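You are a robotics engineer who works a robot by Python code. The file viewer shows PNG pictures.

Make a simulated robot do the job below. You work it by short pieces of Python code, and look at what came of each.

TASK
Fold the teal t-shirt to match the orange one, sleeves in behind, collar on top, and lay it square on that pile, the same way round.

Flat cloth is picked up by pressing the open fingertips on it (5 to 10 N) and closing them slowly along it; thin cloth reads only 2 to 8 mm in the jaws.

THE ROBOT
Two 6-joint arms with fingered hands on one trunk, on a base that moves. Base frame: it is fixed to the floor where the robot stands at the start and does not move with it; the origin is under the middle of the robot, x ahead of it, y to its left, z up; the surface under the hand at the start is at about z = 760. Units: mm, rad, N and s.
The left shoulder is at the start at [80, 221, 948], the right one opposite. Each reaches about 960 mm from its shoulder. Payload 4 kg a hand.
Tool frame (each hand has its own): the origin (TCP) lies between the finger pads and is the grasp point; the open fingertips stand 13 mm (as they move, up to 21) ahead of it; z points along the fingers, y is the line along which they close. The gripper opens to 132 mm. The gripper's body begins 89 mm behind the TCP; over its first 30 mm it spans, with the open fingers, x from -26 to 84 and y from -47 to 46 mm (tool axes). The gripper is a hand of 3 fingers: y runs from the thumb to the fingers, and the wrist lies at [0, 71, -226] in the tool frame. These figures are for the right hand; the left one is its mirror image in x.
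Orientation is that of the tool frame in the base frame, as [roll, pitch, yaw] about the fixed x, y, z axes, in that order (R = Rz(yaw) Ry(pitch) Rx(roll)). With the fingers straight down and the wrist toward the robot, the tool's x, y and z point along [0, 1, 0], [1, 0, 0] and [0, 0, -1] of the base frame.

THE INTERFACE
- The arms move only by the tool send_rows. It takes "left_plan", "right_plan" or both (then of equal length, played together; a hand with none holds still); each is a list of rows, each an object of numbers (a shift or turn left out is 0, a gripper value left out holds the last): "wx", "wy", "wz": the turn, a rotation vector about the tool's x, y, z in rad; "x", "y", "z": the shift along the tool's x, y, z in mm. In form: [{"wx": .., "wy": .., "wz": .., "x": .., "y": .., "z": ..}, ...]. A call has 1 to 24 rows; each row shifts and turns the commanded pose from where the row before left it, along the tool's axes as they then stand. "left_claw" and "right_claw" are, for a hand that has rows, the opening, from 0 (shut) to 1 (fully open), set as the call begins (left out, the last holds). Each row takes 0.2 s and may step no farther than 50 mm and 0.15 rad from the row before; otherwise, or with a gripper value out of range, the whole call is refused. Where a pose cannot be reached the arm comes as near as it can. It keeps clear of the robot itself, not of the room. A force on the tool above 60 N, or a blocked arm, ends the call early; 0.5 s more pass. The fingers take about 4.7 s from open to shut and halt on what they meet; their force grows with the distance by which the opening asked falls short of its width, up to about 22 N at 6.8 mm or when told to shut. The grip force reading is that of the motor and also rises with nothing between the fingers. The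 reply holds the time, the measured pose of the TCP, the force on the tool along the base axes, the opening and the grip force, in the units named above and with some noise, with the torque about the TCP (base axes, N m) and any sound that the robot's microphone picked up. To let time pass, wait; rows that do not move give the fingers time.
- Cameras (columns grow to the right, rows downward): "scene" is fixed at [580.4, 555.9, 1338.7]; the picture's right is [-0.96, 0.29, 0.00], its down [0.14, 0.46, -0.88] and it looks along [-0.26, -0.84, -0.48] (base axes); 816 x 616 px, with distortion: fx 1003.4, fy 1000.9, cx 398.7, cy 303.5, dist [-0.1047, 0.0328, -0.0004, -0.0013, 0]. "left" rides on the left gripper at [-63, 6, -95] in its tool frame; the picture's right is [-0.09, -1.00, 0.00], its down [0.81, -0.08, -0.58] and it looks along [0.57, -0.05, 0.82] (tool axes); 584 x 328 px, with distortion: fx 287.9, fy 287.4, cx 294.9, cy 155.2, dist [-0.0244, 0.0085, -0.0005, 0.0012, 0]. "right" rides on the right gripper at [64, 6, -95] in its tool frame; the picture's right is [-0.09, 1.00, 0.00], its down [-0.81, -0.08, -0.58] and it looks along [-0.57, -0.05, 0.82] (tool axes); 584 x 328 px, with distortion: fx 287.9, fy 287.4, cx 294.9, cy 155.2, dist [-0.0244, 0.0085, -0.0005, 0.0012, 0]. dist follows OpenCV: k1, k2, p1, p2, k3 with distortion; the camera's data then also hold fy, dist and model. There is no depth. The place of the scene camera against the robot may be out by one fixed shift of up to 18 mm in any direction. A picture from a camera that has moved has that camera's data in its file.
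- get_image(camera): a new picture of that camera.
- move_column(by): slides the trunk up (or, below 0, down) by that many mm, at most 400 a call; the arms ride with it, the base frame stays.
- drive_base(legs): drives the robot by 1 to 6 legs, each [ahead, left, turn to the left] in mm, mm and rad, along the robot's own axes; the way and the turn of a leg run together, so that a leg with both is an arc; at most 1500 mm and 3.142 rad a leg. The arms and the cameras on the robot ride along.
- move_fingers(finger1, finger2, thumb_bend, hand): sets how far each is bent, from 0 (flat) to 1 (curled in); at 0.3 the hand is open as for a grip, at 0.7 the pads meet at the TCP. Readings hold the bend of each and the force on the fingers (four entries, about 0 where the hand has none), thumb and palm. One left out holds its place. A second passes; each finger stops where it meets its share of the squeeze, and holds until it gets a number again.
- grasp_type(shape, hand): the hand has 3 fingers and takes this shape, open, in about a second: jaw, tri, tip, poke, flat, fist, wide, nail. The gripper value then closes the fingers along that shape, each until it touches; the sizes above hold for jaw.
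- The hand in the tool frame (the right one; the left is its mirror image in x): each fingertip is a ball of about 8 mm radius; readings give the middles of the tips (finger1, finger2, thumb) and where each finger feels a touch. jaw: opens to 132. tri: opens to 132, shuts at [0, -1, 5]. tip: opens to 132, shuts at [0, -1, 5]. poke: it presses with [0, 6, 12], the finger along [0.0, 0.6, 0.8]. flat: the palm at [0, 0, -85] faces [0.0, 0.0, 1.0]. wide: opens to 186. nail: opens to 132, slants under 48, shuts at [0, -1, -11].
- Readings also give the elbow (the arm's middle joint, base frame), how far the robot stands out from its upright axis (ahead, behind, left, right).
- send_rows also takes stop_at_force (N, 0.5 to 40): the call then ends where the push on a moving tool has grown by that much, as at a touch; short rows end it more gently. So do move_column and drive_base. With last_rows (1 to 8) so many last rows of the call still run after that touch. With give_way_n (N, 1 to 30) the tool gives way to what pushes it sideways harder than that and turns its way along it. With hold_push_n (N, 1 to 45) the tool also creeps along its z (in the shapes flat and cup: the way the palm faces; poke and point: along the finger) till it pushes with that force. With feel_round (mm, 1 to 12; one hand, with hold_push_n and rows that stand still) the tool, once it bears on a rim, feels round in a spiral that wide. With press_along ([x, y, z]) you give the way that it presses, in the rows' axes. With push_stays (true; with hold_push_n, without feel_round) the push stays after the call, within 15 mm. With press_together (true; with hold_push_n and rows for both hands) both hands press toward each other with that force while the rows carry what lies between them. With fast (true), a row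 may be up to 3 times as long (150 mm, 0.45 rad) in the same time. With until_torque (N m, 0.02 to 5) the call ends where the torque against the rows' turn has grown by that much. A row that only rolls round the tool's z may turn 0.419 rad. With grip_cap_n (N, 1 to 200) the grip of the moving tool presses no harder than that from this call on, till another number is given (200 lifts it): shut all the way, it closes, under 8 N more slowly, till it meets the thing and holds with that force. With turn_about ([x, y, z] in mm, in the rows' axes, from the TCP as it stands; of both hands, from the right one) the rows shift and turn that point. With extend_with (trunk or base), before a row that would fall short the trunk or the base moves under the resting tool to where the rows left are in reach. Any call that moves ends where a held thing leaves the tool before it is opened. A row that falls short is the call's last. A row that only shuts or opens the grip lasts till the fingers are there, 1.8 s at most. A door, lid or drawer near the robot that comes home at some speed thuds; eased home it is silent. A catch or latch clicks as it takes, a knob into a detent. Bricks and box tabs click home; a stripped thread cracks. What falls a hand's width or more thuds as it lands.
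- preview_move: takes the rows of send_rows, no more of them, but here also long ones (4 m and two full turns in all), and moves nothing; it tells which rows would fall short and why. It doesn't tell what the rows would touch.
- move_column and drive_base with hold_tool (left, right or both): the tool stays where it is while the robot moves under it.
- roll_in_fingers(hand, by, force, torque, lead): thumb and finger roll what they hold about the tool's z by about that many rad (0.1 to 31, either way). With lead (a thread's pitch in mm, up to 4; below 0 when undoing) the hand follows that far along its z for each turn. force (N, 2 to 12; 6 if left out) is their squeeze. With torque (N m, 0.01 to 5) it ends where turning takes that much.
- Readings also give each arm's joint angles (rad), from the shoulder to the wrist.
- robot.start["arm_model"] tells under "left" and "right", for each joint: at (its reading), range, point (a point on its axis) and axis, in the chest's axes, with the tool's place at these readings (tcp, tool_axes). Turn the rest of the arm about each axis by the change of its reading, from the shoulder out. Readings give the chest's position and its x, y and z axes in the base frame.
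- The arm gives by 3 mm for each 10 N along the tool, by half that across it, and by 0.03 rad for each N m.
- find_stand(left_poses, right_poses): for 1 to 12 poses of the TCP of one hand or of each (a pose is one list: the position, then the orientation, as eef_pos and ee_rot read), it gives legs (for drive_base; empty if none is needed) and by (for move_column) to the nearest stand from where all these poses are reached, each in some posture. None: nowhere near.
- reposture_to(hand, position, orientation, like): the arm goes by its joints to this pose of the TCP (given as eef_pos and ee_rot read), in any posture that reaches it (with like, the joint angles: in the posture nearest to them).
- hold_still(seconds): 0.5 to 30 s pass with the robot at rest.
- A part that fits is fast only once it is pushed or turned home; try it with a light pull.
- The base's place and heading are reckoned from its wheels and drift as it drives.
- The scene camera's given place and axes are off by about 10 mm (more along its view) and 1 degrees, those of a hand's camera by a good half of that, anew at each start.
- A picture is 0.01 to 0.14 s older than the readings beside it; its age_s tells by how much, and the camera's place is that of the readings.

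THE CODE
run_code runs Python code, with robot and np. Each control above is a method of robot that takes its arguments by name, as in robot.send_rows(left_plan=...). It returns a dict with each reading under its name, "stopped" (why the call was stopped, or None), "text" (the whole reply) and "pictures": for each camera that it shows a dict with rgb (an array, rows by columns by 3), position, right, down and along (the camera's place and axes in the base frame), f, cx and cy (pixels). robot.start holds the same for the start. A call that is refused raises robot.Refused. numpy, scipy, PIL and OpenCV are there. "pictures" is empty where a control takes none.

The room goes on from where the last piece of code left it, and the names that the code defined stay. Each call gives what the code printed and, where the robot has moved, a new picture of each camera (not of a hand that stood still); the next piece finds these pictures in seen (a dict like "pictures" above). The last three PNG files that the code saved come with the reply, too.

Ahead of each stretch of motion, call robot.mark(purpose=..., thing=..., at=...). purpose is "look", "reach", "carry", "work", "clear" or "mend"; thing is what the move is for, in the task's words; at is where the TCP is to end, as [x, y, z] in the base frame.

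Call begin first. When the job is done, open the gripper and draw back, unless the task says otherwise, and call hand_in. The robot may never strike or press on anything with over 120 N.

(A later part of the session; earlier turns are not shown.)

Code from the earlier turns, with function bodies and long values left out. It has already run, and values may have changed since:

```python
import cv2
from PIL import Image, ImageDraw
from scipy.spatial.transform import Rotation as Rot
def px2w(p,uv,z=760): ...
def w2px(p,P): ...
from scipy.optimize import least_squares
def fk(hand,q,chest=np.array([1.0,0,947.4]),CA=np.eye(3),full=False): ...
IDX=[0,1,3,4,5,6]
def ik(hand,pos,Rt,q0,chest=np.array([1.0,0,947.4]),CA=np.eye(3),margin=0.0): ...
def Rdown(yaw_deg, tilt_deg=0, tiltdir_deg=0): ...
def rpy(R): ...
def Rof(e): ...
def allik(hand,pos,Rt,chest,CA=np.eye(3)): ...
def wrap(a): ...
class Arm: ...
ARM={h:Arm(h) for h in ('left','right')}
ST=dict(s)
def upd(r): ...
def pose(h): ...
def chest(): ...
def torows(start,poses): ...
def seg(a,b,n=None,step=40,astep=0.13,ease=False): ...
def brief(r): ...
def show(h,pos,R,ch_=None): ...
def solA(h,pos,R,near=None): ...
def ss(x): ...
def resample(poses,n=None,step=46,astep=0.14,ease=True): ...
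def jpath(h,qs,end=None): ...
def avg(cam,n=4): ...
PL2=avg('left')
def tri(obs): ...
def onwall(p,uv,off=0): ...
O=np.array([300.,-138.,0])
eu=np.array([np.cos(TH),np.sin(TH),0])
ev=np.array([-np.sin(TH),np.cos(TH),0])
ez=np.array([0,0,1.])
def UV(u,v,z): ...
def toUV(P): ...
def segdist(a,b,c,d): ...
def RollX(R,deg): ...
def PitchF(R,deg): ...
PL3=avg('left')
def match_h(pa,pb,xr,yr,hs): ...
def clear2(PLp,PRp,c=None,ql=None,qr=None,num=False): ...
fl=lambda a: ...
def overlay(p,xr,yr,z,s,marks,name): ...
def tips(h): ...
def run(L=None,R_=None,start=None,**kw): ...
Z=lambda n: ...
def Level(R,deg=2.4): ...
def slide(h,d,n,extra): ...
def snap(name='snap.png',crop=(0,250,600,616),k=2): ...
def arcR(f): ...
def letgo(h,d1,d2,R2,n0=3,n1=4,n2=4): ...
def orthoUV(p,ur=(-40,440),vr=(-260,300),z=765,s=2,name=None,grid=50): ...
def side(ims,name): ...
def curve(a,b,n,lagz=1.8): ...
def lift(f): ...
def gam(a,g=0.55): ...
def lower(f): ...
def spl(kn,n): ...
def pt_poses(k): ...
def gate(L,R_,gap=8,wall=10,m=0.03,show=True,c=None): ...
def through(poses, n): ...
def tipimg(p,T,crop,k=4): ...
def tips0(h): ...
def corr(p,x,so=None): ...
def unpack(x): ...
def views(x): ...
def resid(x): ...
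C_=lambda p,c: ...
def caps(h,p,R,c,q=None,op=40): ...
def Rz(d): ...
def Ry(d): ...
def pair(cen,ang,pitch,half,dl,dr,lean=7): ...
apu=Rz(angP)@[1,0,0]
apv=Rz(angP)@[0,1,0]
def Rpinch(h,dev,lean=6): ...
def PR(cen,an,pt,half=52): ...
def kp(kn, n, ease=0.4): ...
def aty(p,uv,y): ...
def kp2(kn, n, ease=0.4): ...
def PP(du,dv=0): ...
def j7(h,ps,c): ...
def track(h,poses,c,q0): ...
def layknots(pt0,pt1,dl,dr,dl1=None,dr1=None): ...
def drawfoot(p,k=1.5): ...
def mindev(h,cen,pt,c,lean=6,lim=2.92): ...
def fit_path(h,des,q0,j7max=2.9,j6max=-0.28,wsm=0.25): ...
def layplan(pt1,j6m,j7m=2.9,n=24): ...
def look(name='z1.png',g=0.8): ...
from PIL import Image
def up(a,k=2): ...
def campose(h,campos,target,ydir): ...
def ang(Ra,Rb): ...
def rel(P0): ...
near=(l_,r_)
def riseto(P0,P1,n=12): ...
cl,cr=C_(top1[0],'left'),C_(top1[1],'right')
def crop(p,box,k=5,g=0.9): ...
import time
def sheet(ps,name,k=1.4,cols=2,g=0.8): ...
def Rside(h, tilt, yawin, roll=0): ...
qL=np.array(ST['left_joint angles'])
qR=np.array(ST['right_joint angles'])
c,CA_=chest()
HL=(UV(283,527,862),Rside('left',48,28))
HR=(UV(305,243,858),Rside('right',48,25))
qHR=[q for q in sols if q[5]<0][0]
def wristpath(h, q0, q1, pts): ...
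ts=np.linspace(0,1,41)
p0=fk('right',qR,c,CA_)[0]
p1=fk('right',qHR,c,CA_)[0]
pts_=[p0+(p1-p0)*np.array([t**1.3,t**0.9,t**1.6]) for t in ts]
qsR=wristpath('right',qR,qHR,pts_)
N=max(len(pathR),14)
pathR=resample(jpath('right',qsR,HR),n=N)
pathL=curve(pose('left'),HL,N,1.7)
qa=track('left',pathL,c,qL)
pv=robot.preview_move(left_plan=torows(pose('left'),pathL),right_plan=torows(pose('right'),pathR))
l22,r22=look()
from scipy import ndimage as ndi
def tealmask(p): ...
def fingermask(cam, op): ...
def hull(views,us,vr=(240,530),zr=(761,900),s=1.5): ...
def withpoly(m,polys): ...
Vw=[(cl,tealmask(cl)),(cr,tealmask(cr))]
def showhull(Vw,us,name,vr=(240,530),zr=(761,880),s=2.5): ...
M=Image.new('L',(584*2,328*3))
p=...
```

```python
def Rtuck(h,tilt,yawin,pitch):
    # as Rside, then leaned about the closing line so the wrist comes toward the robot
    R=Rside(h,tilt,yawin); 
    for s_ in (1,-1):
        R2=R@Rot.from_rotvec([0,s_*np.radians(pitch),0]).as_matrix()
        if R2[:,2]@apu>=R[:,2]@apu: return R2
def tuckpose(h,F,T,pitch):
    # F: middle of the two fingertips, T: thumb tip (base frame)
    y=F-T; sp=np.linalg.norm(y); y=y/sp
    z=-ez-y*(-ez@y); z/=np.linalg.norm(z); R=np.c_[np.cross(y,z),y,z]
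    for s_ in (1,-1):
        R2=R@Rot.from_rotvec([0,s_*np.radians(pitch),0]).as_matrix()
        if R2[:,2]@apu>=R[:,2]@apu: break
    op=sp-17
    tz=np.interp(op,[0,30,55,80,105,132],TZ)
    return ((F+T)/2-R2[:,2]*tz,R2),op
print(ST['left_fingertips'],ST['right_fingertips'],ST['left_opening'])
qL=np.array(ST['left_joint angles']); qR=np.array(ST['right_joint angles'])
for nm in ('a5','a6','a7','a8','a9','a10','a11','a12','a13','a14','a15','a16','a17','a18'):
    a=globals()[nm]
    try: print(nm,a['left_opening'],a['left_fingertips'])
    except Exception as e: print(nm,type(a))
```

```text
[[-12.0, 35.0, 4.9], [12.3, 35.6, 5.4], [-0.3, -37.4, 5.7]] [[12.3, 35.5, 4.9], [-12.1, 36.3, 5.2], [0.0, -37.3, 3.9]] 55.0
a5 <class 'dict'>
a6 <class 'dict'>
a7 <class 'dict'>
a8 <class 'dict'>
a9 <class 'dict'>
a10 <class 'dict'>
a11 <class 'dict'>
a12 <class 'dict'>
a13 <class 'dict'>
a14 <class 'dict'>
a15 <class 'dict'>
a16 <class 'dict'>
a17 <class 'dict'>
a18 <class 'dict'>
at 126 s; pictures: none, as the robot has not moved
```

```python
TZ=[5]*6
def sillgap(h,P):
    p,R=P; sx=1 if h=='right' else -1; m=1e9
    box=[(sx*x,y,z) for x in (45,65,86) for y in (-14,26) for z in (-85,-100,-125)]+[(x,y,z) for x in (-35,35) for y in (-47,47) for z in (-110,-150,-190)]
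    for b in box:
        Q=p+R@np.array(b,float)
        dx=max(0,700+0.105*Q[1]-Q[0]); dz=max(0,935-Q[2],Q[2]-985); dy=max(0,Q[1]-100)
        m=min(m,np.sqrt(dx*dx+dz*dz+dy*dy),755+0.091*Q[1]-Q[0])
    return round(m)
for pit in (10,20,28):
    SL,oL=tuckpose('left',UV(303,516,789),UV(317,428,840),pit*0.5); EL,oL2=tuckpose('left',UV(313,455,822),UV(317,428,838),pit*0.5)
    SR,oR=tuckpose('right',UV(322,263,795),UV(338,344,831),pit); ER,oR2=tuckpose('right',UV(333,316,817),UV(338,344,829),pit)
    print(pit,'op',oL,oL2,oR,oR2)
    print(' start',clear2(SL,SR),sillgap('left',SL),sillgap('right',SR))
    print(' end',clear2(EL,ER),sillgap('left',EL),sillgap('right',ER))
    print(' turn',ang(pose('left')[1],SL[1]),ang(pose('right')[1],SR[1]))
# sill end from the right camera's top view
for q in [(78,35),(121,35),(124,20)]:
    print([np.round(np.ravel(px2w(cr,[q],z))) for z in (935,985)])
```

```text
10 op 85.6693722587218 14.638584039112775 73.07219326740079 13.870698080866244
 start gap 100 th/th mL 0.29 mR 1.01 wall 63 1 60 5
 end gap 44 th/th mL 0.31 mR 1.03 wall 57 -7 54 3
 turn 25.804756656863294 26.18437297273766
20 op 85.6693722587218 14.638584039112775 73.07219326740079 13.870698080866244
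 start gap 99 th/th mL 0.34 mR 1.15 wall 73 22 69 19
 end gap 42 th/th mL 0.36 mR 1.18 wall 67 14 63 19
 turn 24.64962997898651 29.014897741579258
28 op 85.6693722587218 14.638584039112775 73.07219326740079 13.870698080866244
 start gap 95 th/th mL 0.38 mR 1.11 wall 81 38 77 32
 end gap 38 th/th mL 0.41 mR 1.15 wall 75 31 71 31
 turn 24.42196966134134 33.29208264230249
[array([813., 122., 935.]), array([691.,  93., 985.])]
[array([740., 106., 935.]), array([647.,  83., 985.])]
[array([733.,  93., 935.]), array([643.,  76., 985.])]
at 126 s; pictures: none, as the robot has not moved
```

```python
I1=orthoUV(C_(PL3,'left'),(-40,440),(-260,300),z=766,s=1.6)
I2=orthoUV(C_(PL2,'left'),(-40,440),(-260,300),z=766,s=1.6)
side([I1,I2],'o0.png')
p=avg('left',10); a=p['rgb'].astype(float)
I=Image.fromarray(np.clip((a/255)**0.8*330,0,255).astype(np.uint8)).crop((170,0,400,260)); I.resize((230*5,260*5),Image.LANCZOS).save('cl.png')
print(toUV(np.array(p['position'])),p['position'])
```

```text
[[300.1  622.66]] [655.3 454.9 920. ]
at 126 s; pictures: o0.png, cl.png
```

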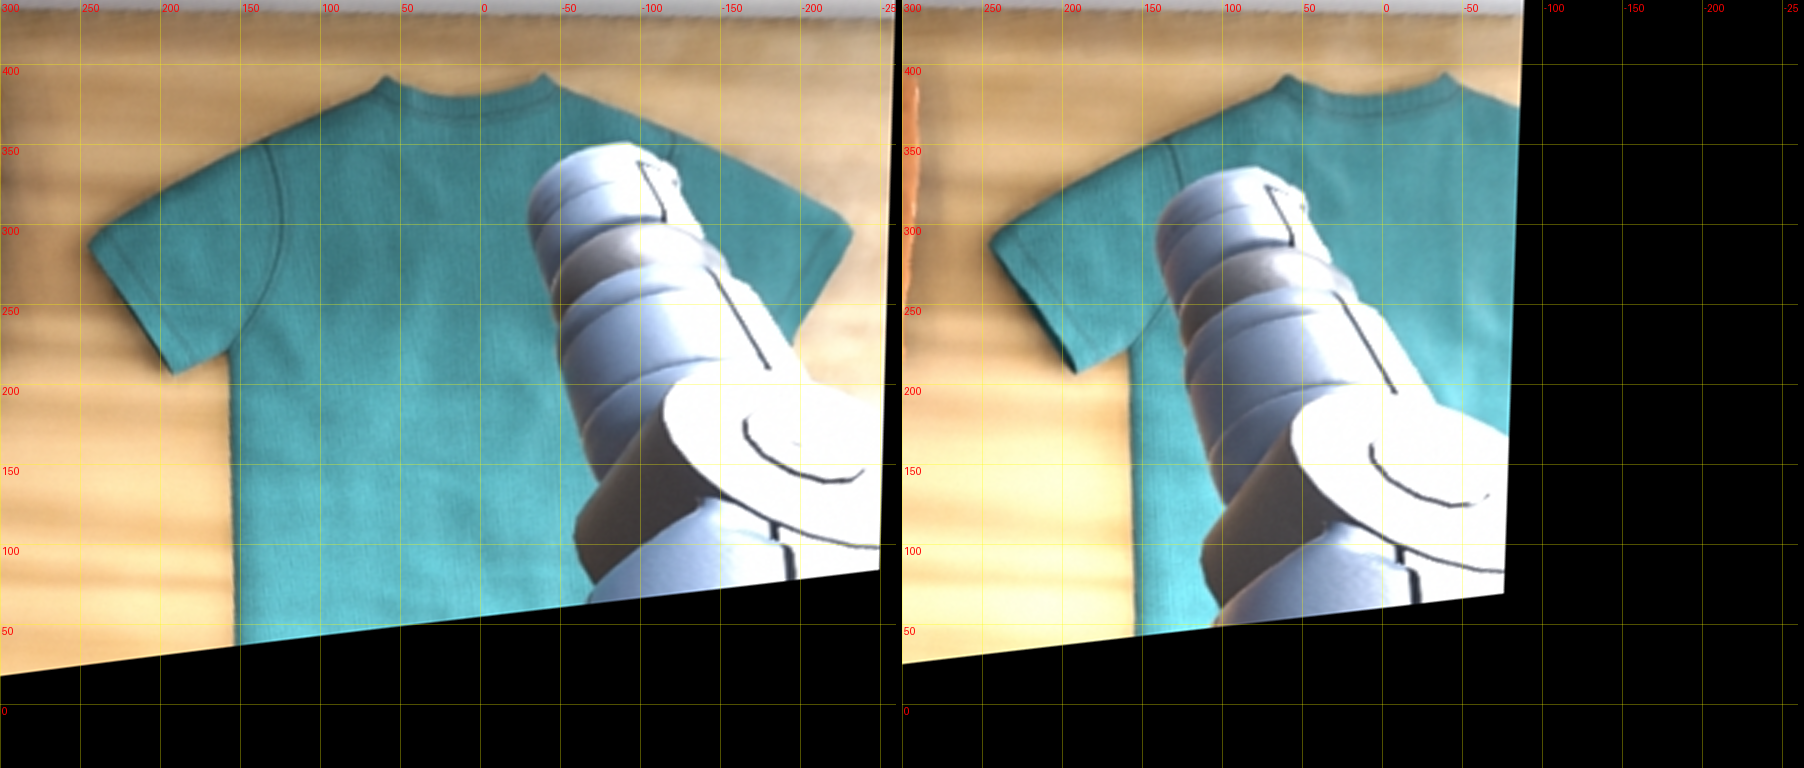

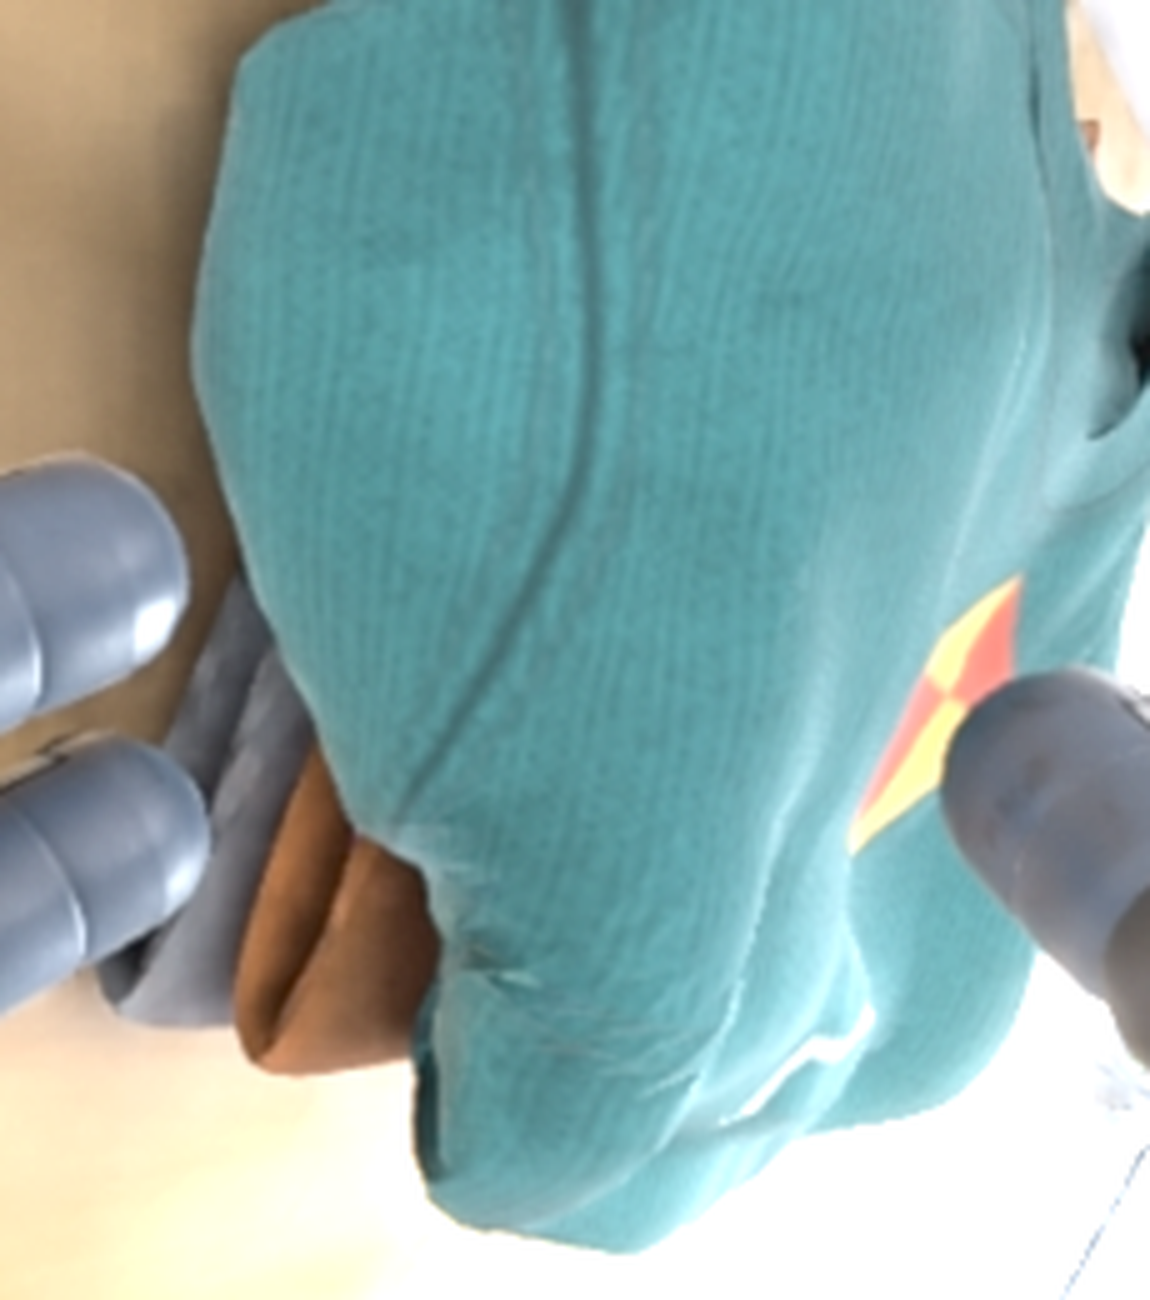

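```python
c,CA_=chest()
SL,oL=tuckpose('left',UV(321,518,786),UV(336,464,835),12)
SR,oR=tuckpose('right',UV(325,260,794),UV(340,320,832),24)
print(oL,oR)
GL=(SL[0]-SL[1][:,1]*26,SL[1]); GR=(SR[0]-SR[1][:,1]*26,SR[1])
print('grips',toUV(GL[0]),GL[0][2],toUV(GR[0]),GR[0][2])
def Rflip(h,R0,Rend,f):
    # turn about the pile's cross axis by 180*f, the rest blended in the tool frame
    A=Rot.from_rotvec(-apv*np.pi*f).as_matrix(); A1=Rot.from_rotvec(-apv*np.pi).as_matrix()
    w=Rot.from_matrix((A1@R0).T@Rend).as_rotvec()
    return A@R0@Rot.from_rotvec(w*f).as_matrix()
def Ropen(h,tilt,yawin=0): return Rside(h,tilt,yawin,180)
def arcpos(G,Eu,Ev,Ez,f,hu=205,hz=812,rtop=None):
    u0,v0=np.ravel(toUV(G))[:2]; z0=G[2]
    a0=np.arctan2(z0-hz,u0-hu); a1=np.arctan2(Ez-hz,Eu-hu)%(2*np.pi)
    r0=np.hypot(z0-hz,u0-hu); r1=np.hypot(Ez-hz,Eu-hu)
    a=a0+(a1-a0)*f; r=r0+(r1-r0)*f
    return UV(hu+r*np.cos(a),v0+(Ev-v0)*f,hz+r*np.sin(a))
qL=np.array(ST['left_joint angles']); qR=np.array(ST['right_joint angles'])
qGL=track('left',seg(pose('left'),GL,6),c,qL)[-1]; qGR=track('right',seg(pose('right'),GR,6),c,qR)[-1]
fs=np.linspace(0,1,25)[1:]
DL=[(arcpos(GL[0],60,462,790,f),Rflip('left',GL[1],Ropen('left',40,5),f)) for f in fs]
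DR=[(arcpos(GR[0],58,303,790,f),Rflip('right',GR[1],Ropen('right',40,5),f)) for f in fs]
FL,qFL,eFL=fit_path('left',DL,qGL); FR,qFR,eFR=fit_path('right',DR,qGR)
for i in range(0,24,2):
    i=i+1
    print(i,toUV(FL[i][0]).round(),FL[i][0][2].round(),'zL',FL[i][1][:,2].round(2),qFL[i].round(2),'%.0f'%np.linalg.norm(eFL[i]),qFR[i].round(2),'%.0f'%np.linalg.norm(eFR[i]),clear2(FL[i],FR[i],c,qFL[i],qFR[i]),sillgap('right',FR[i]))
print('start',sillgap('right',SR),sillgap('right',GR),sillgap('right',FR[0]),clear2(GL,GR))
print('steps',max(ang(FL[i][1],FL[i+1][1]) for i in range(23)),max(ang(FR[i][1],FR[i+1][1]) for i in range(23)))
```

```text
57.44461028173896 55.58787777583804
grips [[331.88 474.96]] 831.2953211374963 [[335.32 309.66]] 830.5028995212983
1 [[324. 474.]] 864.0 zL [ 0.45 -0.71 -0.54] [ 0.4   0.43  0.    1.    1.63 -1.69  1.08] 1 [-0.3   0.12  0.    1.5   1.41 -0.66  1.23] 4 gap 101 th/th mL 0.32 mR 1.06 wall 89 50 46
3 [[308. 473.]] 894.0 zL [ 0.5  -0.81 -0.32] [ 0.43  0.44  0.    0.91  1.78 -1.88  0.83] 1 [-0.25  0.08  0.    1.45  1.85 -0.88  0.67] 3 gap 106 th/th mL 0.13 mR 1.01 wall 103 72 69
5 [[284. 472.]] 919.0 zL [ 0.57 -0.81 -0.15] [ 0.45  0.36  0.    1.01  1.88 -1.95  0.69] 10 [-0.2   0.09  0.    1.33  2.05 -1.22  0.31] 2 gap 110 th/th mL 0.06 mR 0.79 wall 123 74 95
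7 [[254. 471.]] 937.0 zL [ 0.64 -0.77 -0.05] [ 0.48  0.23  0.    1.2   1.93 -1.95  0.59] 24 [-0.16  0.15  0.    1.2   2.04 -1.55  0.09] 1 gap 113 th/th mL 0.06 mR 0.45 wall 151 94 121
9 [[220. 470.]] 947.0 zL [ 0.71 -0.7   0.03] [ 0.52  0.1   0.    1.37  1.92 -1.95  0.44] 39 [-0.14  0.22  0.    1.11  1.92 -1.84 -0.11] 1 gap 114 th/th mL 0.06 mR 0.17 wall 184 120 146
11 [[184. 468.]] 948.0 zL [ 0.78 -0.62  0.1 ] [ 0.57 -0.03  0.    1.53  1.82 -1.95  0.17] 55 [-0.13  0.21  0.    1.18  1.74 -1.95 -0.29] 6 gap 112 th/th mL 0.06 mR 0.06 wall 220 116 172
13 [[149. 467.]] 939.0 zL [ 0.78 -0.6   0.17] [ 0.65 -0.13  0.    1.69  1.46 -1.95 -0.45] 68 [-0.13  0.13  0.    1.36  1.52 -1.95 -0.45] 14 gap 112 th/th mL 0.06 mR 0.06 wall 258 131 193
15 [[117. 466.]] 922.0 zL [ 0.56 -0.83 -0.01] [ 0.67 -0.12  0.    1.87  0.92 -1.95 -1.23] 68 [-0.15  0.07  0.    1.52  1.26 -1.95 -0.65] 18 gap 123 f/f mL 0.06 mR 0.06 wall 296 148 205
17 [[ 91. 465.]] 896.0 zL [ 0.32 -0.88 -0.36] [ 0.59 -0.11  0.    2.01  0.54 -1.95 -1.64] 56 [-0.2   0.03  0.    1.66  0.96 -1.95 -0.83] 17 gap 102 f/f mL 0.06 mR 0.06 wall 326 166 212
19 [[ 71. 464.]] 864.0 zL [ 0.13 -0.81 -0.58] [ 0.48 -0.1   0.    2.03  0.28 -1.95 -1.84] 37 [-0.3   0.    0.    1.77  0.64 -1.95 -0.93] 11 gap 88 f/f mL 0.06 mR 0.06 wall 342 191 228
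21 [[ 61. 463.]] 828.0 zL [-0.01 -0.73 -0.68] [ 0.38 -0.08  0.    1.95  0.11 -1.95 -1.9 ] 14 [-0.44 -0.01  0.    1.83  0.32 -1.95 -0.92] 2 gap 78 f/f mL 0.06 mR 0.06 wall 332 224 251
23 [[ 60. 462.]] 790.0 zL [ 0.01 -0.65 -0.76] [ 0.32 -0.14  0.    1.93  0.   -1.8  -1.86] 1 [-0.62 -0.08  0.    1.87  0.01 -1.8  -0.81] 1 gap 72 f/f mL 0.20 mR 0.21 wall 336 279 296
start 30 21 33 gap 97 th/th mL 0.44 mR 1.13 wall 66 27
steps 28.216246028672057 10.314304557036248
at 126 s; pictures: none, as the robot has not moved
```

```python
def optflip(h,des,q0,qinit=None,j6max=1.88,wsm=1.3,endw=1.0):
    rg=ARM[h].rg[IDX]; lo=rg[:,0]+0.08; hi=rg[:,1]-0.08; lo[4]=-j6max; hi[4]=-0.25; lo[2]=0.45
    n=len(des); x0=np.array(q0)[IDX]
    def f(X):
        X=X.reshape(n,6); res=[]
        for i,(x,(p,Rd)) in enumerate(zip(X,des)):
            qq=np.zeros(7); qq[IDX]=x; pp,RR=fk(h,qq,c,CA_)
            e=Rd.T@RR[:,0]; w=Rot.from_matrix(Rd.T@RR).as_rotvec()
            k=3*endw if i==n-1 else 1
            res.append(np.r_[(pp-p)*0.2,k*1.0*e[2],k*0.7*e[1],(k if i==n-1 else 0.22)*w[0]])
        Xa=np.vstack([x0,X]); d=np.diff(Xa,axis=0)
        return np.r_[np.ravel(res),wsm*d.ravel(),2*wsm*np.diff(d,axis=0).ravel()]
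    from scipy.sparse import lil_matrix
    X0=np.clip(qinit[:,IDX],lo+1e-3,hi-1e-3)
    m=len(f(X0.ravel())); S=lil_matrix((m,n*6),dtype=int)
    for i in range(n):
        S[6*i:6*i+6,6*i:6*i+6]=1
        for j in range(6):
            for k in (i-1,i):
                if k>=0: S[6*n+6*i+j,6*k+j]=1
            if i<n-1:
                for k in (i-1,i,i+1):
                    if k>=0: S[12*n+6*i+j,6*k+j]=1
    X=least_squares(f,X0.ravel(),bounds=(np.tile(lo,n),np.tile(hi,n)),jac_sparsity=S,max_nfev=60).x.reshape(n,6)
    qs=np.zeros((n,7)); qs[:,IDX]=X
    out=[(np.array(p),fk(h,q,c,CA_)[1]) for q,(p,_) in zip(qs,des)]
    errs=np.degrees([Rot.from_matrix(Rd.T@R).as_rotvec() for (_,R),(_,Rd) in zip(out,des)])
    tw=np.degrees([np.arcsin(np.clip((Rd.T@R[:,0])[[2,1]],-1,1)) for (_,R),(_,Rd) in zip(out,des)])
    return out,qs,np.c_[tw,errs[:,0]]
t0=time.time()
DL=[(arcpos(GL[0],60,462,790,f),Rflip('left',GL[1],Ropen('left',35,15),f)) for f in fs]
DR=[(arcpos(GR[0],58,303,790,f),Rflip('right',GR[1],Ropen('right',35,15),f)) for f in fs]
FL,qFL,eFL=optflip('left',DL,qGL,qFL); FR,qFR,eFR=optflip('right',DR,qGR,qFR)
print(time.time()-t0)
for i in range(1,24,2):
    print(i,'zL',FL[i][1][:,2].round(2),qFL[i].round(2),eFL[i].round(),eFR[i].round(),clear2(FL[i],FR[i],c,qFL[i],qFR[i]),sillgap('right',FR[i]))
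print('steps',[round(ang(FL[i][1],FL[i+1][1])) for i in range(23)],[round(ang(FR[i][1],FR[i+1][1])) for i in range(23)])
```

```text
4.973544120788574
1 zL [ 0.44 -0.64 -0.63] [ 0.38  0.4   0.    1.11  1.53 -1.65  1.15] [-0.  1. -7.] [ 3. -2. -6.] gap 98 th/th mL 0.36 mR 1.05 wall 88 46 42
3 zL [ 0.54 -0.67 -0.5 ] [ 0.41  0.33  0.    1.23  1.62 -1.73  0.99] [ -0.   1. -15.] [  5.  -2. -12.] gap 98 th/th mL 0.28 mR 0.99 wall 107 72 66
5 zL [ 0.62 -0.69 -0.38] [ 0.45  0.25  0.    1.35  1.67 -1.8   0.82] [  0.   2. -24.] [  5.  -1. -17.] gap 99 th/th mL 0.21 mR 0.97 wall 126 76 97
7 zL [ 0.7  -0.67 -0.24] [ 0.49  0.15  0.    1.47  1.7  -1.86  0.61] [  1.   3. -34.] [  5.  -0. -21.] gap 100 th/th mL 0.15 mR 0.87 wall 152 97 136
9 zL [ 0.77 -0.63 -0.09] [ 0.53  0.04  0.    1.57  1.7  -1.88  0.36] [  2.   4. -47.] [  4.  -0. -25.] gap 100 th/th mL 0.13 mR 0.66 wall 185 127 177
11 zL [ 0.82 -0.56  0.05] [ 0.58 -0.08  0.    1.64  1.69 -1.88  0.08] [  2.   4. -61.] [  3.  -0. -28.] gap 101 th/th mL 0.13 mR 0.47 wall 222 160 211
13 zL [ 0.85 -0.5   0.18] [ 0.64 -0.18  0.    1.66  1.65 -1.88 -0.23] [ -1.   1. -75.] [  3.   0. -30.] gap 103 th/th mL 0.13 mR 0.32 wall 259 190 225
15 zL [ 0.84 -0.47  0.27] [ 0.7  -0.25  0.    1.66  1.55 -1.88 -0.56] [ -5.  -6. -85.] [  4.   1. -29.] gap 106 th/th mL 0.13 mR 0.20 wall 294 189 233
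17 zL [ 0.81 -0.52  0.26] [ 0.79 -0.29  0.    1.68  1.34 -1.88 -0.9 ] [-12. -16. -84.] [  4.   3. -26.] gap 110 th/f mL 0.13 mR 0.14 wall 323 196 244
19 zL [ 0.7  -0.71  0.06] [ 0.81 -0.27  0.    1.77  0.98 -1.88 -1.25] [-21. -21. -64.] [  4.   4. -20.] gap 115 th/f mL 0.13 mR 0.13 wall 341 216 255
21 zL [ 0.43 -0.83 -0.36] [ 0.65 -0.21  0.    1.9   0.5  -1.88 -1.53] [-18. -12. -33.] [  1.   4. -11.] gap 94 f/f mL 0.13 mR 0.13 wall 350 247 276
23 zL [ 0.12 -0.63 -0.77] [ 0.32 -0.17  0.    1.97 -0.01 -1.81 -1.69] [ 1. -1. -5.] [-2.  1. -2.] gap 72 f/f mL 0.20 mR 0.13 wall 350 286 300
steps [7, 7, 7, 7, 7, 7, 7, 7, 7, 7, 7, 7, 7, 7, 7, 8, 10, 13, 16, 18, 19, 19, 18] [6, 7, 7, 7, 7, 7, 8, 8, 8, 8, 8, 8, 9, 9, 9, 10, 10, 10, 10, 10, 11, 11, 11]
at 126 s; pictures: none, as the robot has not moved
```

```python
def optflip(h,des,q0,qinit,j6max=1.92,wsm=1.3,wb=0.4,zmax=-0.2,wrot=3.0,endw=3):
    rg=ARM[h].rg[IDX]; lo=rg[:,0]+0.08; hi=rg[:,1]-0.08; lo[4]=-j6max; hi[4]=-0.25; lo[2]=0.45
    n=len(des); x0=np.array(q0)[IDX]; R00=fk(h,np.array(q0),c,CA_)[1]
    def f(X):
        X=X.reshape(n,6); res=[]; Rp=R00; dr=[]
        for i,(x,(p,Rd)) in enumerate(zip(X,des)):
            qq=np.zeros(7); qq[IDX]=x; pp,RR=fk(h,qq,c,CA_)
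            e=Rd.T@RR[:,0]; w=Rot.from_matrix(Rd.T@RR).as_rotvec()
            k=endw if i==n-1 else 1
            res.append(np.r_[(pp-p)*0.2,k*1.0*e[2],k*0.8*e[1],(k if i==n-1 else wb)*w[0],3*max(0,RR[2,2]-zmax)])
            dr.append(wrot*Rot.from_matrix(Rp.T@RR).as_rotvec()); Rp=RR
        Xa=np.vstack([x0,X]); d=np.diff(Xa,axis=0)
        return np.r_[np.ravel(res),np.ravel(dr),wsm*d.ravel(),2*wsm*np.diff(d,axis=0).ravel()]
    from scipy.sparse import lil_matrix
    X0=np.clip(qinit[:,IDX],lo+1e-3,hi-1e-3)
    m=len(f(X0.ravel())); S=lil_matrix((m,n*6),dtype=int)
    for i in range(n):
        S[7*i:7*i+7,6*i:6*i+6]=1
        S[7*n+3*i:7*n+3*i+3,max(0,6*i-6):6*i+6]=1
        for j in range(6):
            for k in (i-1,i):
                if k>=0: S[10*n+6*i+j,6*k+j]=1
            if i<n-1:
                for k in (i-1,i,i+1):
                    if k>=0: S[16*n+6*i+j,6*k+j]=1
    X=least_squares(f,X0.ravel(),bounds=(np.tile(lo,n),np.tile(hi,n)),jac_sparsity=S,max_nfev=60).x.reshape(n,6)
    qs=np.zeros((n,7)); qs[:,IDX]=X
    out=[(np.array(p),fk(h,q,c,CA_)[1]) for q,(p,_) in zip(qs,des)]
    errs=np.degrees([Rot.from_matrix(Rd.T@R).as_rotvec() for (_,R),(_,Rd) in zip(out,des)])
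    tw=np.degrees([np.arcsin(np.clip((Rd.T@R[:,0])[[2,1]],-1,1)) for (_,R),(_,Rd) in zip(out,des)])
    return out,qs,np.c_[tw,errs[:,0]]
qi=np.array([qGL+(qFL[-1]-qGL)*f for f in fs])
FL,qFL,eFL=optflip('left',DL,qGL,qi); FR,qFR,eFR=optflip('right',DR,qGR,qFR)
for i in range(1,24,2):
    print(i,'zL',FL[i][1][:,2].round(2),qFL[i].round(2),eFL[i].round(),eFR[i].round(),clear2(FL[i],FR[i],c,qFL[i],qFR[i]),sillgap('right',FR[i]))
print('steps',[round(ang(FL[i][1],FL[i+1][1])) for i in range(23)],[round(ang(FR[i][1],FR[i+1][1])) for i in range(23)])
```

```text
1 zL [ 0.44 -0.62 -0.65] [ 0.38  0.39  0.    1.15  1.51 -1.63  1.16] [-0.  1. -9.] [ 3. -3. -7.] gap 97 th/th mL 0.37 mR 1.04 wall 88 45 41
3 zL [ 0.54 -0.64 -0.54] [ 0.41  0.31  0.    1.28  1.57 -1.7   1.02] [ -1.   2. -18.] [  7.  -4. -13.] gap 97 th/th mL 0.30 mR 0.98 wall 107 70 63
5 zL [ 0.62 -0.65 -0.43] [ 0.44  0.23  0.    1.41  1.61 -1.78  0.86] [ -2.   2. -27.] [ 10.  -3. -18.] gap 97 th/th mL 0.23 mR 0.94 wall 127 75 94
7 zL [ 0.69 -0.64 -0.33] [ 0.48  0.15  0.    1.54  1.62 -1.84  0.69] [ -3.   1. -38.] [ 13.  -1. -22.] gap 98 th/th mL 0.16 mR 0.80 wall 153 96 130
9 zL [ 0.74 -0.62 -0.25] [ 0.52  0.05  0.    1.68  1.57 -1.9   0.49] [ -6.  -1. -49.] [ 16.   2. -24.] gap 100 th/th mL 0.11 mR 0.58 wall 185 126 170
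11 zL [ 0.8  -0.57 -0.2 ] [ 0.57 -0.07  0.    1.82  1.47 -1.92  0.26] [-11.  -6. -61.] [ 19.   5. -24.] gap 103 th/th mL 0.09 mR 0.37 wall 221 160 198
13 zL [ 0.84 -0.52 -0.17] [ 0.62 -0.19  0.    1.95  1.3  -1.92 -0.02] [-18. -14. -69.] [ 18.   7. -23.] gap 108 th/th mL 0.09 mR 0.20 wall 257 173 216
15 zL [ 0.84 -0.52 -0.15] [ 0.67 -0.28  0.    2.02  1.1  -1.92 -0.38] [-26. -22. -69.] [ 15.   8. -22.] gap 116 th/f mL 0.09 mR 0.11 wall 290 184 230
17 zL [ 0.78 -0.6  -0.18] [ 0.71 -0.31  0.    2.04  0.87 -1.92 -0.79] [-32. -23. -58.] [ 11.   9. -21.] gap 120 th/f mL 0.09 mR 0.09 wall 317 203 247
19 zL [ 0.63 -0.72 -0.31] [ 0.68 -0.28  0.    2.02  0.63 -1.92 -1.16] [-32. -19. -41.] [  7.  10. -17.] gap 108 f/f mL 0.09 mR 0.09 wall 336 224 263
21 zL [ 0.4  -0.76 -0.51] [ 0.56 -0.22  0.    1.99  0.35 -1.91 -1.42] [-20. -15. -24.] [  2.  10. -11.] gap 92 f/f mL 0.09 mR 0.10 wall 347 247 278
23 zL [ 0.21 -0.67 -0.71] [ 0.38 -0.19  0.    1.95  0.08 -1.84 -1.56] [ -2. -10. -10.] [-5.  8. -6.] gap 78 f/f mL 0.17 mR 0.14 wall 350 271 292
steps [6, 6, 6, 6, 6, 6, 6, 6, 7, 7, 7, 8, 8, 9, 10, 10, 11, 11, 11, 12, 11, 11, 10] [6, 7, 7, 7, 7, 7, 7, 7, 8, 8, 8, 8, 8, 8, 8, 8, 8, 8, 8, 8, 8, 8, 8]
at 126 s; pictures: none, as the robot has not moved
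```

```python
A=seg(pose('left'),SL,7,ease=True); B=seg(pose('right'),SR,7,ease=True)
for a,b in zip(A,B):
    fa=a[0]+a[1]@np.array([0,36,5]); fb=b[0]+b[1]@np.array([0,36,5]); print(toUV(fa).round(),fa[2].round(),toUV(fb).round(),fb[2].round(),sillgap('right',b))
robot.mark(purpose='mend',thing='shoulders of the teal t-shirt',at=[float(x) for x in SL[0]])
r=run(A,B)
l23,r23=look()
```

```text
[[278. 542.]] 827.0 [[300. 228.]] 825.0 24
[[284. 538.]] 821.0 [[304. 233.]] 820.0 25
[[293. 533.]] 813.0 [[309. 239.]] 814.0 25
[[302. 528.]] 805.0 [[314. 246.]] 807.0 26
[[310. 524.]] 797.0 [[319. 252.]] 802.0 27
[[317. 520.]] 791.0 [[322. 257.]] 797.0 29
[[321. 517.]] 787.0 [[325. 260.]] 794.0 30
t 128.2 stopped None
left pos [669.8, 324.3, 814.4] rot [-2.413, 0.157, -2.825] F [-8.5, -4.6, -0.3] open 55.0 grip 0.1 q [0.389, 0.489, 0.0, 0.908, 1.421, -1.597, 1.229]
right pos [655.0, 119.0, 816.9] rot [-2.546, -0.352, -0.561] F [-0.1, 0.3, 2.4] open 55.7 grip 0.1 q [-0.286, 0.161, 0.0, 1.443, 1.108, -0.682, 1.595]
["left joints allow a turn about the tool's z of: [4.538, -1.396]", "right joints allow a turn about the tool's z of: [0.524, -5.236]", 'stops so far: 1']
at 129 s; pictures: scene, right, left, z1.png
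```

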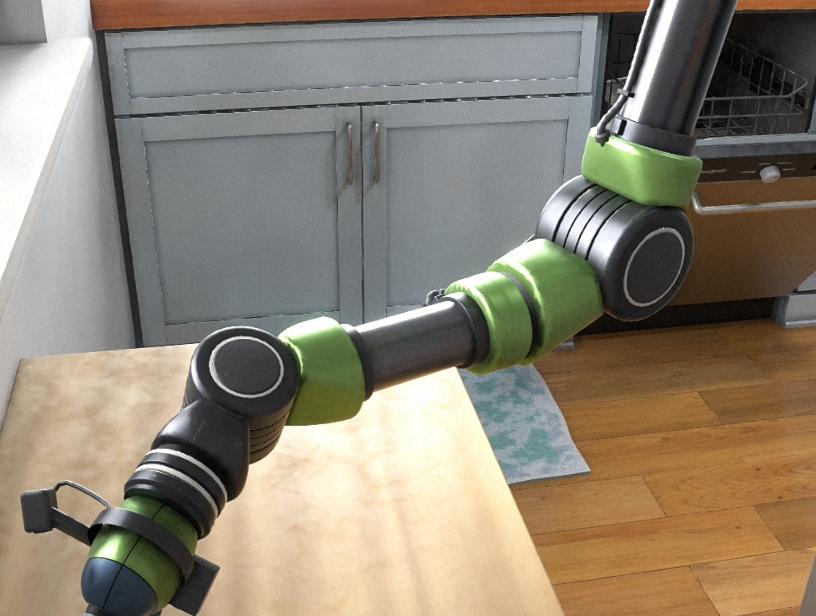

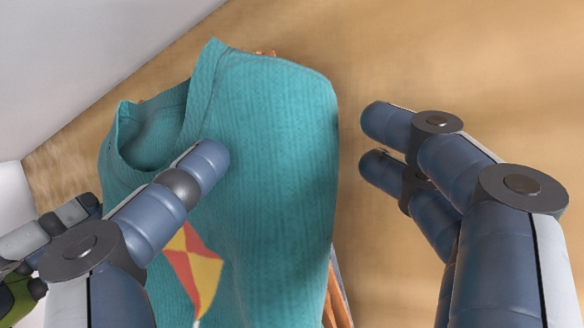

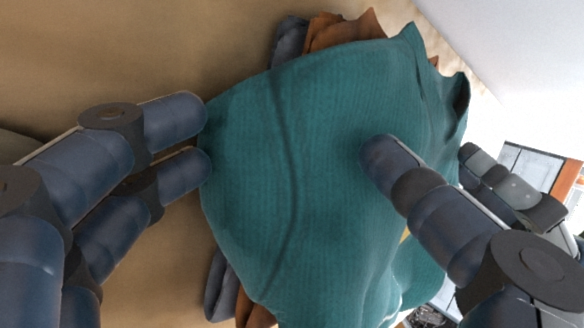

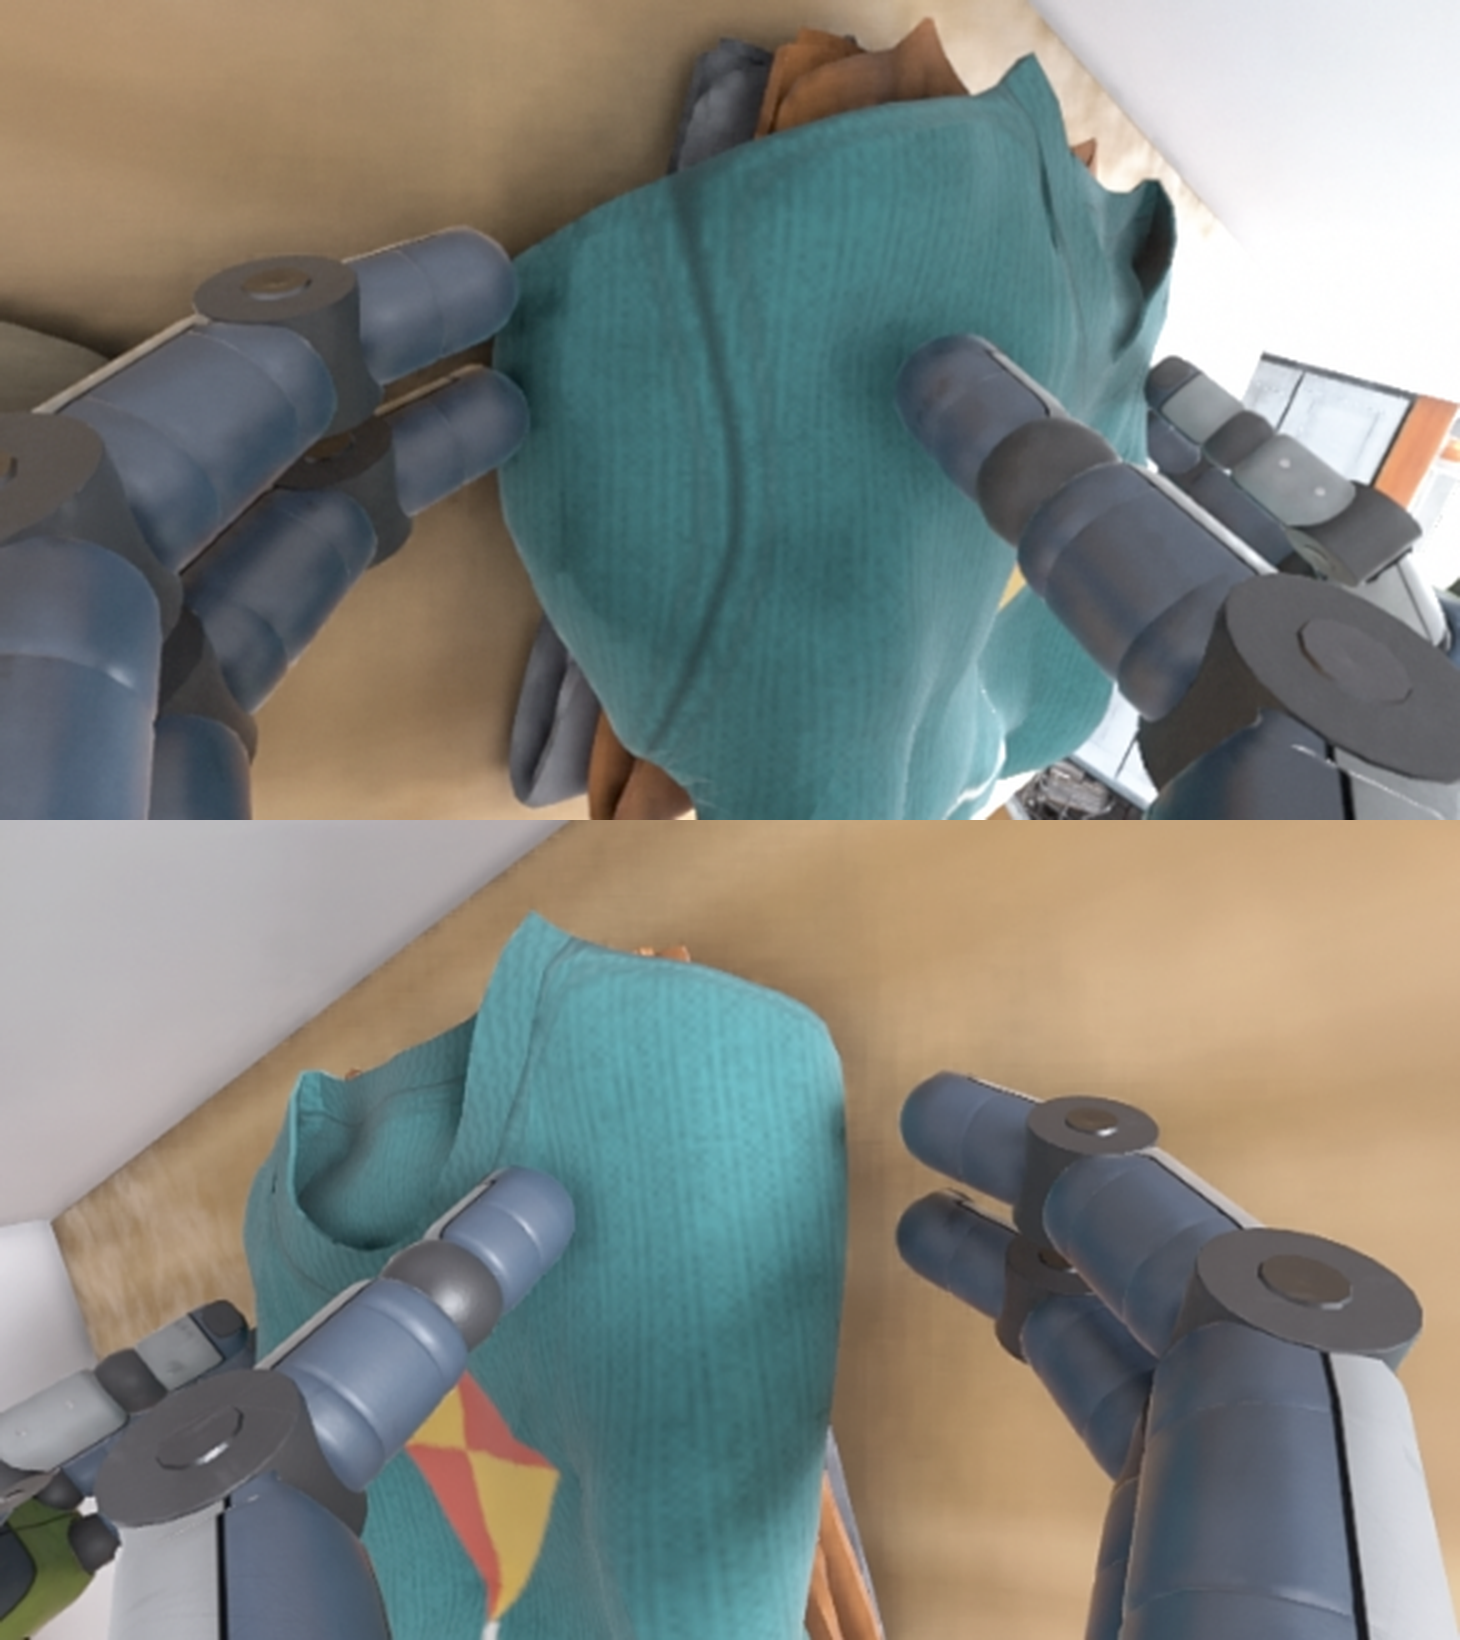

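```python
dL=-pose('left')[1][:,1]*22-4*ez; dR=-pose('right')[1][:,1]*22-4*ez
robot.mark(purpose='mend',thing='shoulders of the teal t-shirt',at=[float(x) for x in pose('left')[0]+dL])
r=run(slide('left',dL,9,4),slide('right',dR,9,4),left_claw=0.0,right_claw=0.0)
print(r['left_finger forces'],r['right_finger forces'])
l24,r24=look()
for h in ('left','right'): print([np.r_[np.ravel(toUV(t)).round(),t[2].round()] for t in tips(h)])
```

```text
t 131.9 stopped None
left pos [672.8, 307.5, 825.5] rot [-2.413, 0.157, -2.825] F [-8.6, -4.4, -1.8] open 0.0 grip 21.8 q [0.358, 0.464, 0.0, 0.981, 1.426, -1.573, 1.281]
right pos [660.5, 136.3, 824.7] rot [-2.546, -0.35, -0.562] F [0.1, 0.6, 0.8] open 0.0 grip 21.7 q [-0.319, 0.188, 0.0, 1.431, 1.07, -0.66, 1.642]
["left joints allow a turn about the tool's z of: [1.222, -1.396]", "right joints allow a turn about the tool's z of: [0.524, -5.236]", 'stops so far: 1']
[0.0, 0.0, 0.0, 0.0, 0.0, 0.0] [0.0, 0.0, 0.1, 0.0, 0.0, 0.0]
[array([343., 484., 818.]), array([320., 474., 815.]), array([334., 472., 826.])]
[array([346., 299., 822.]), array([326., 307., 812.]), array([338., 314., 826.])]
at 132 s; pictures: scene, right, left, z1.png
```

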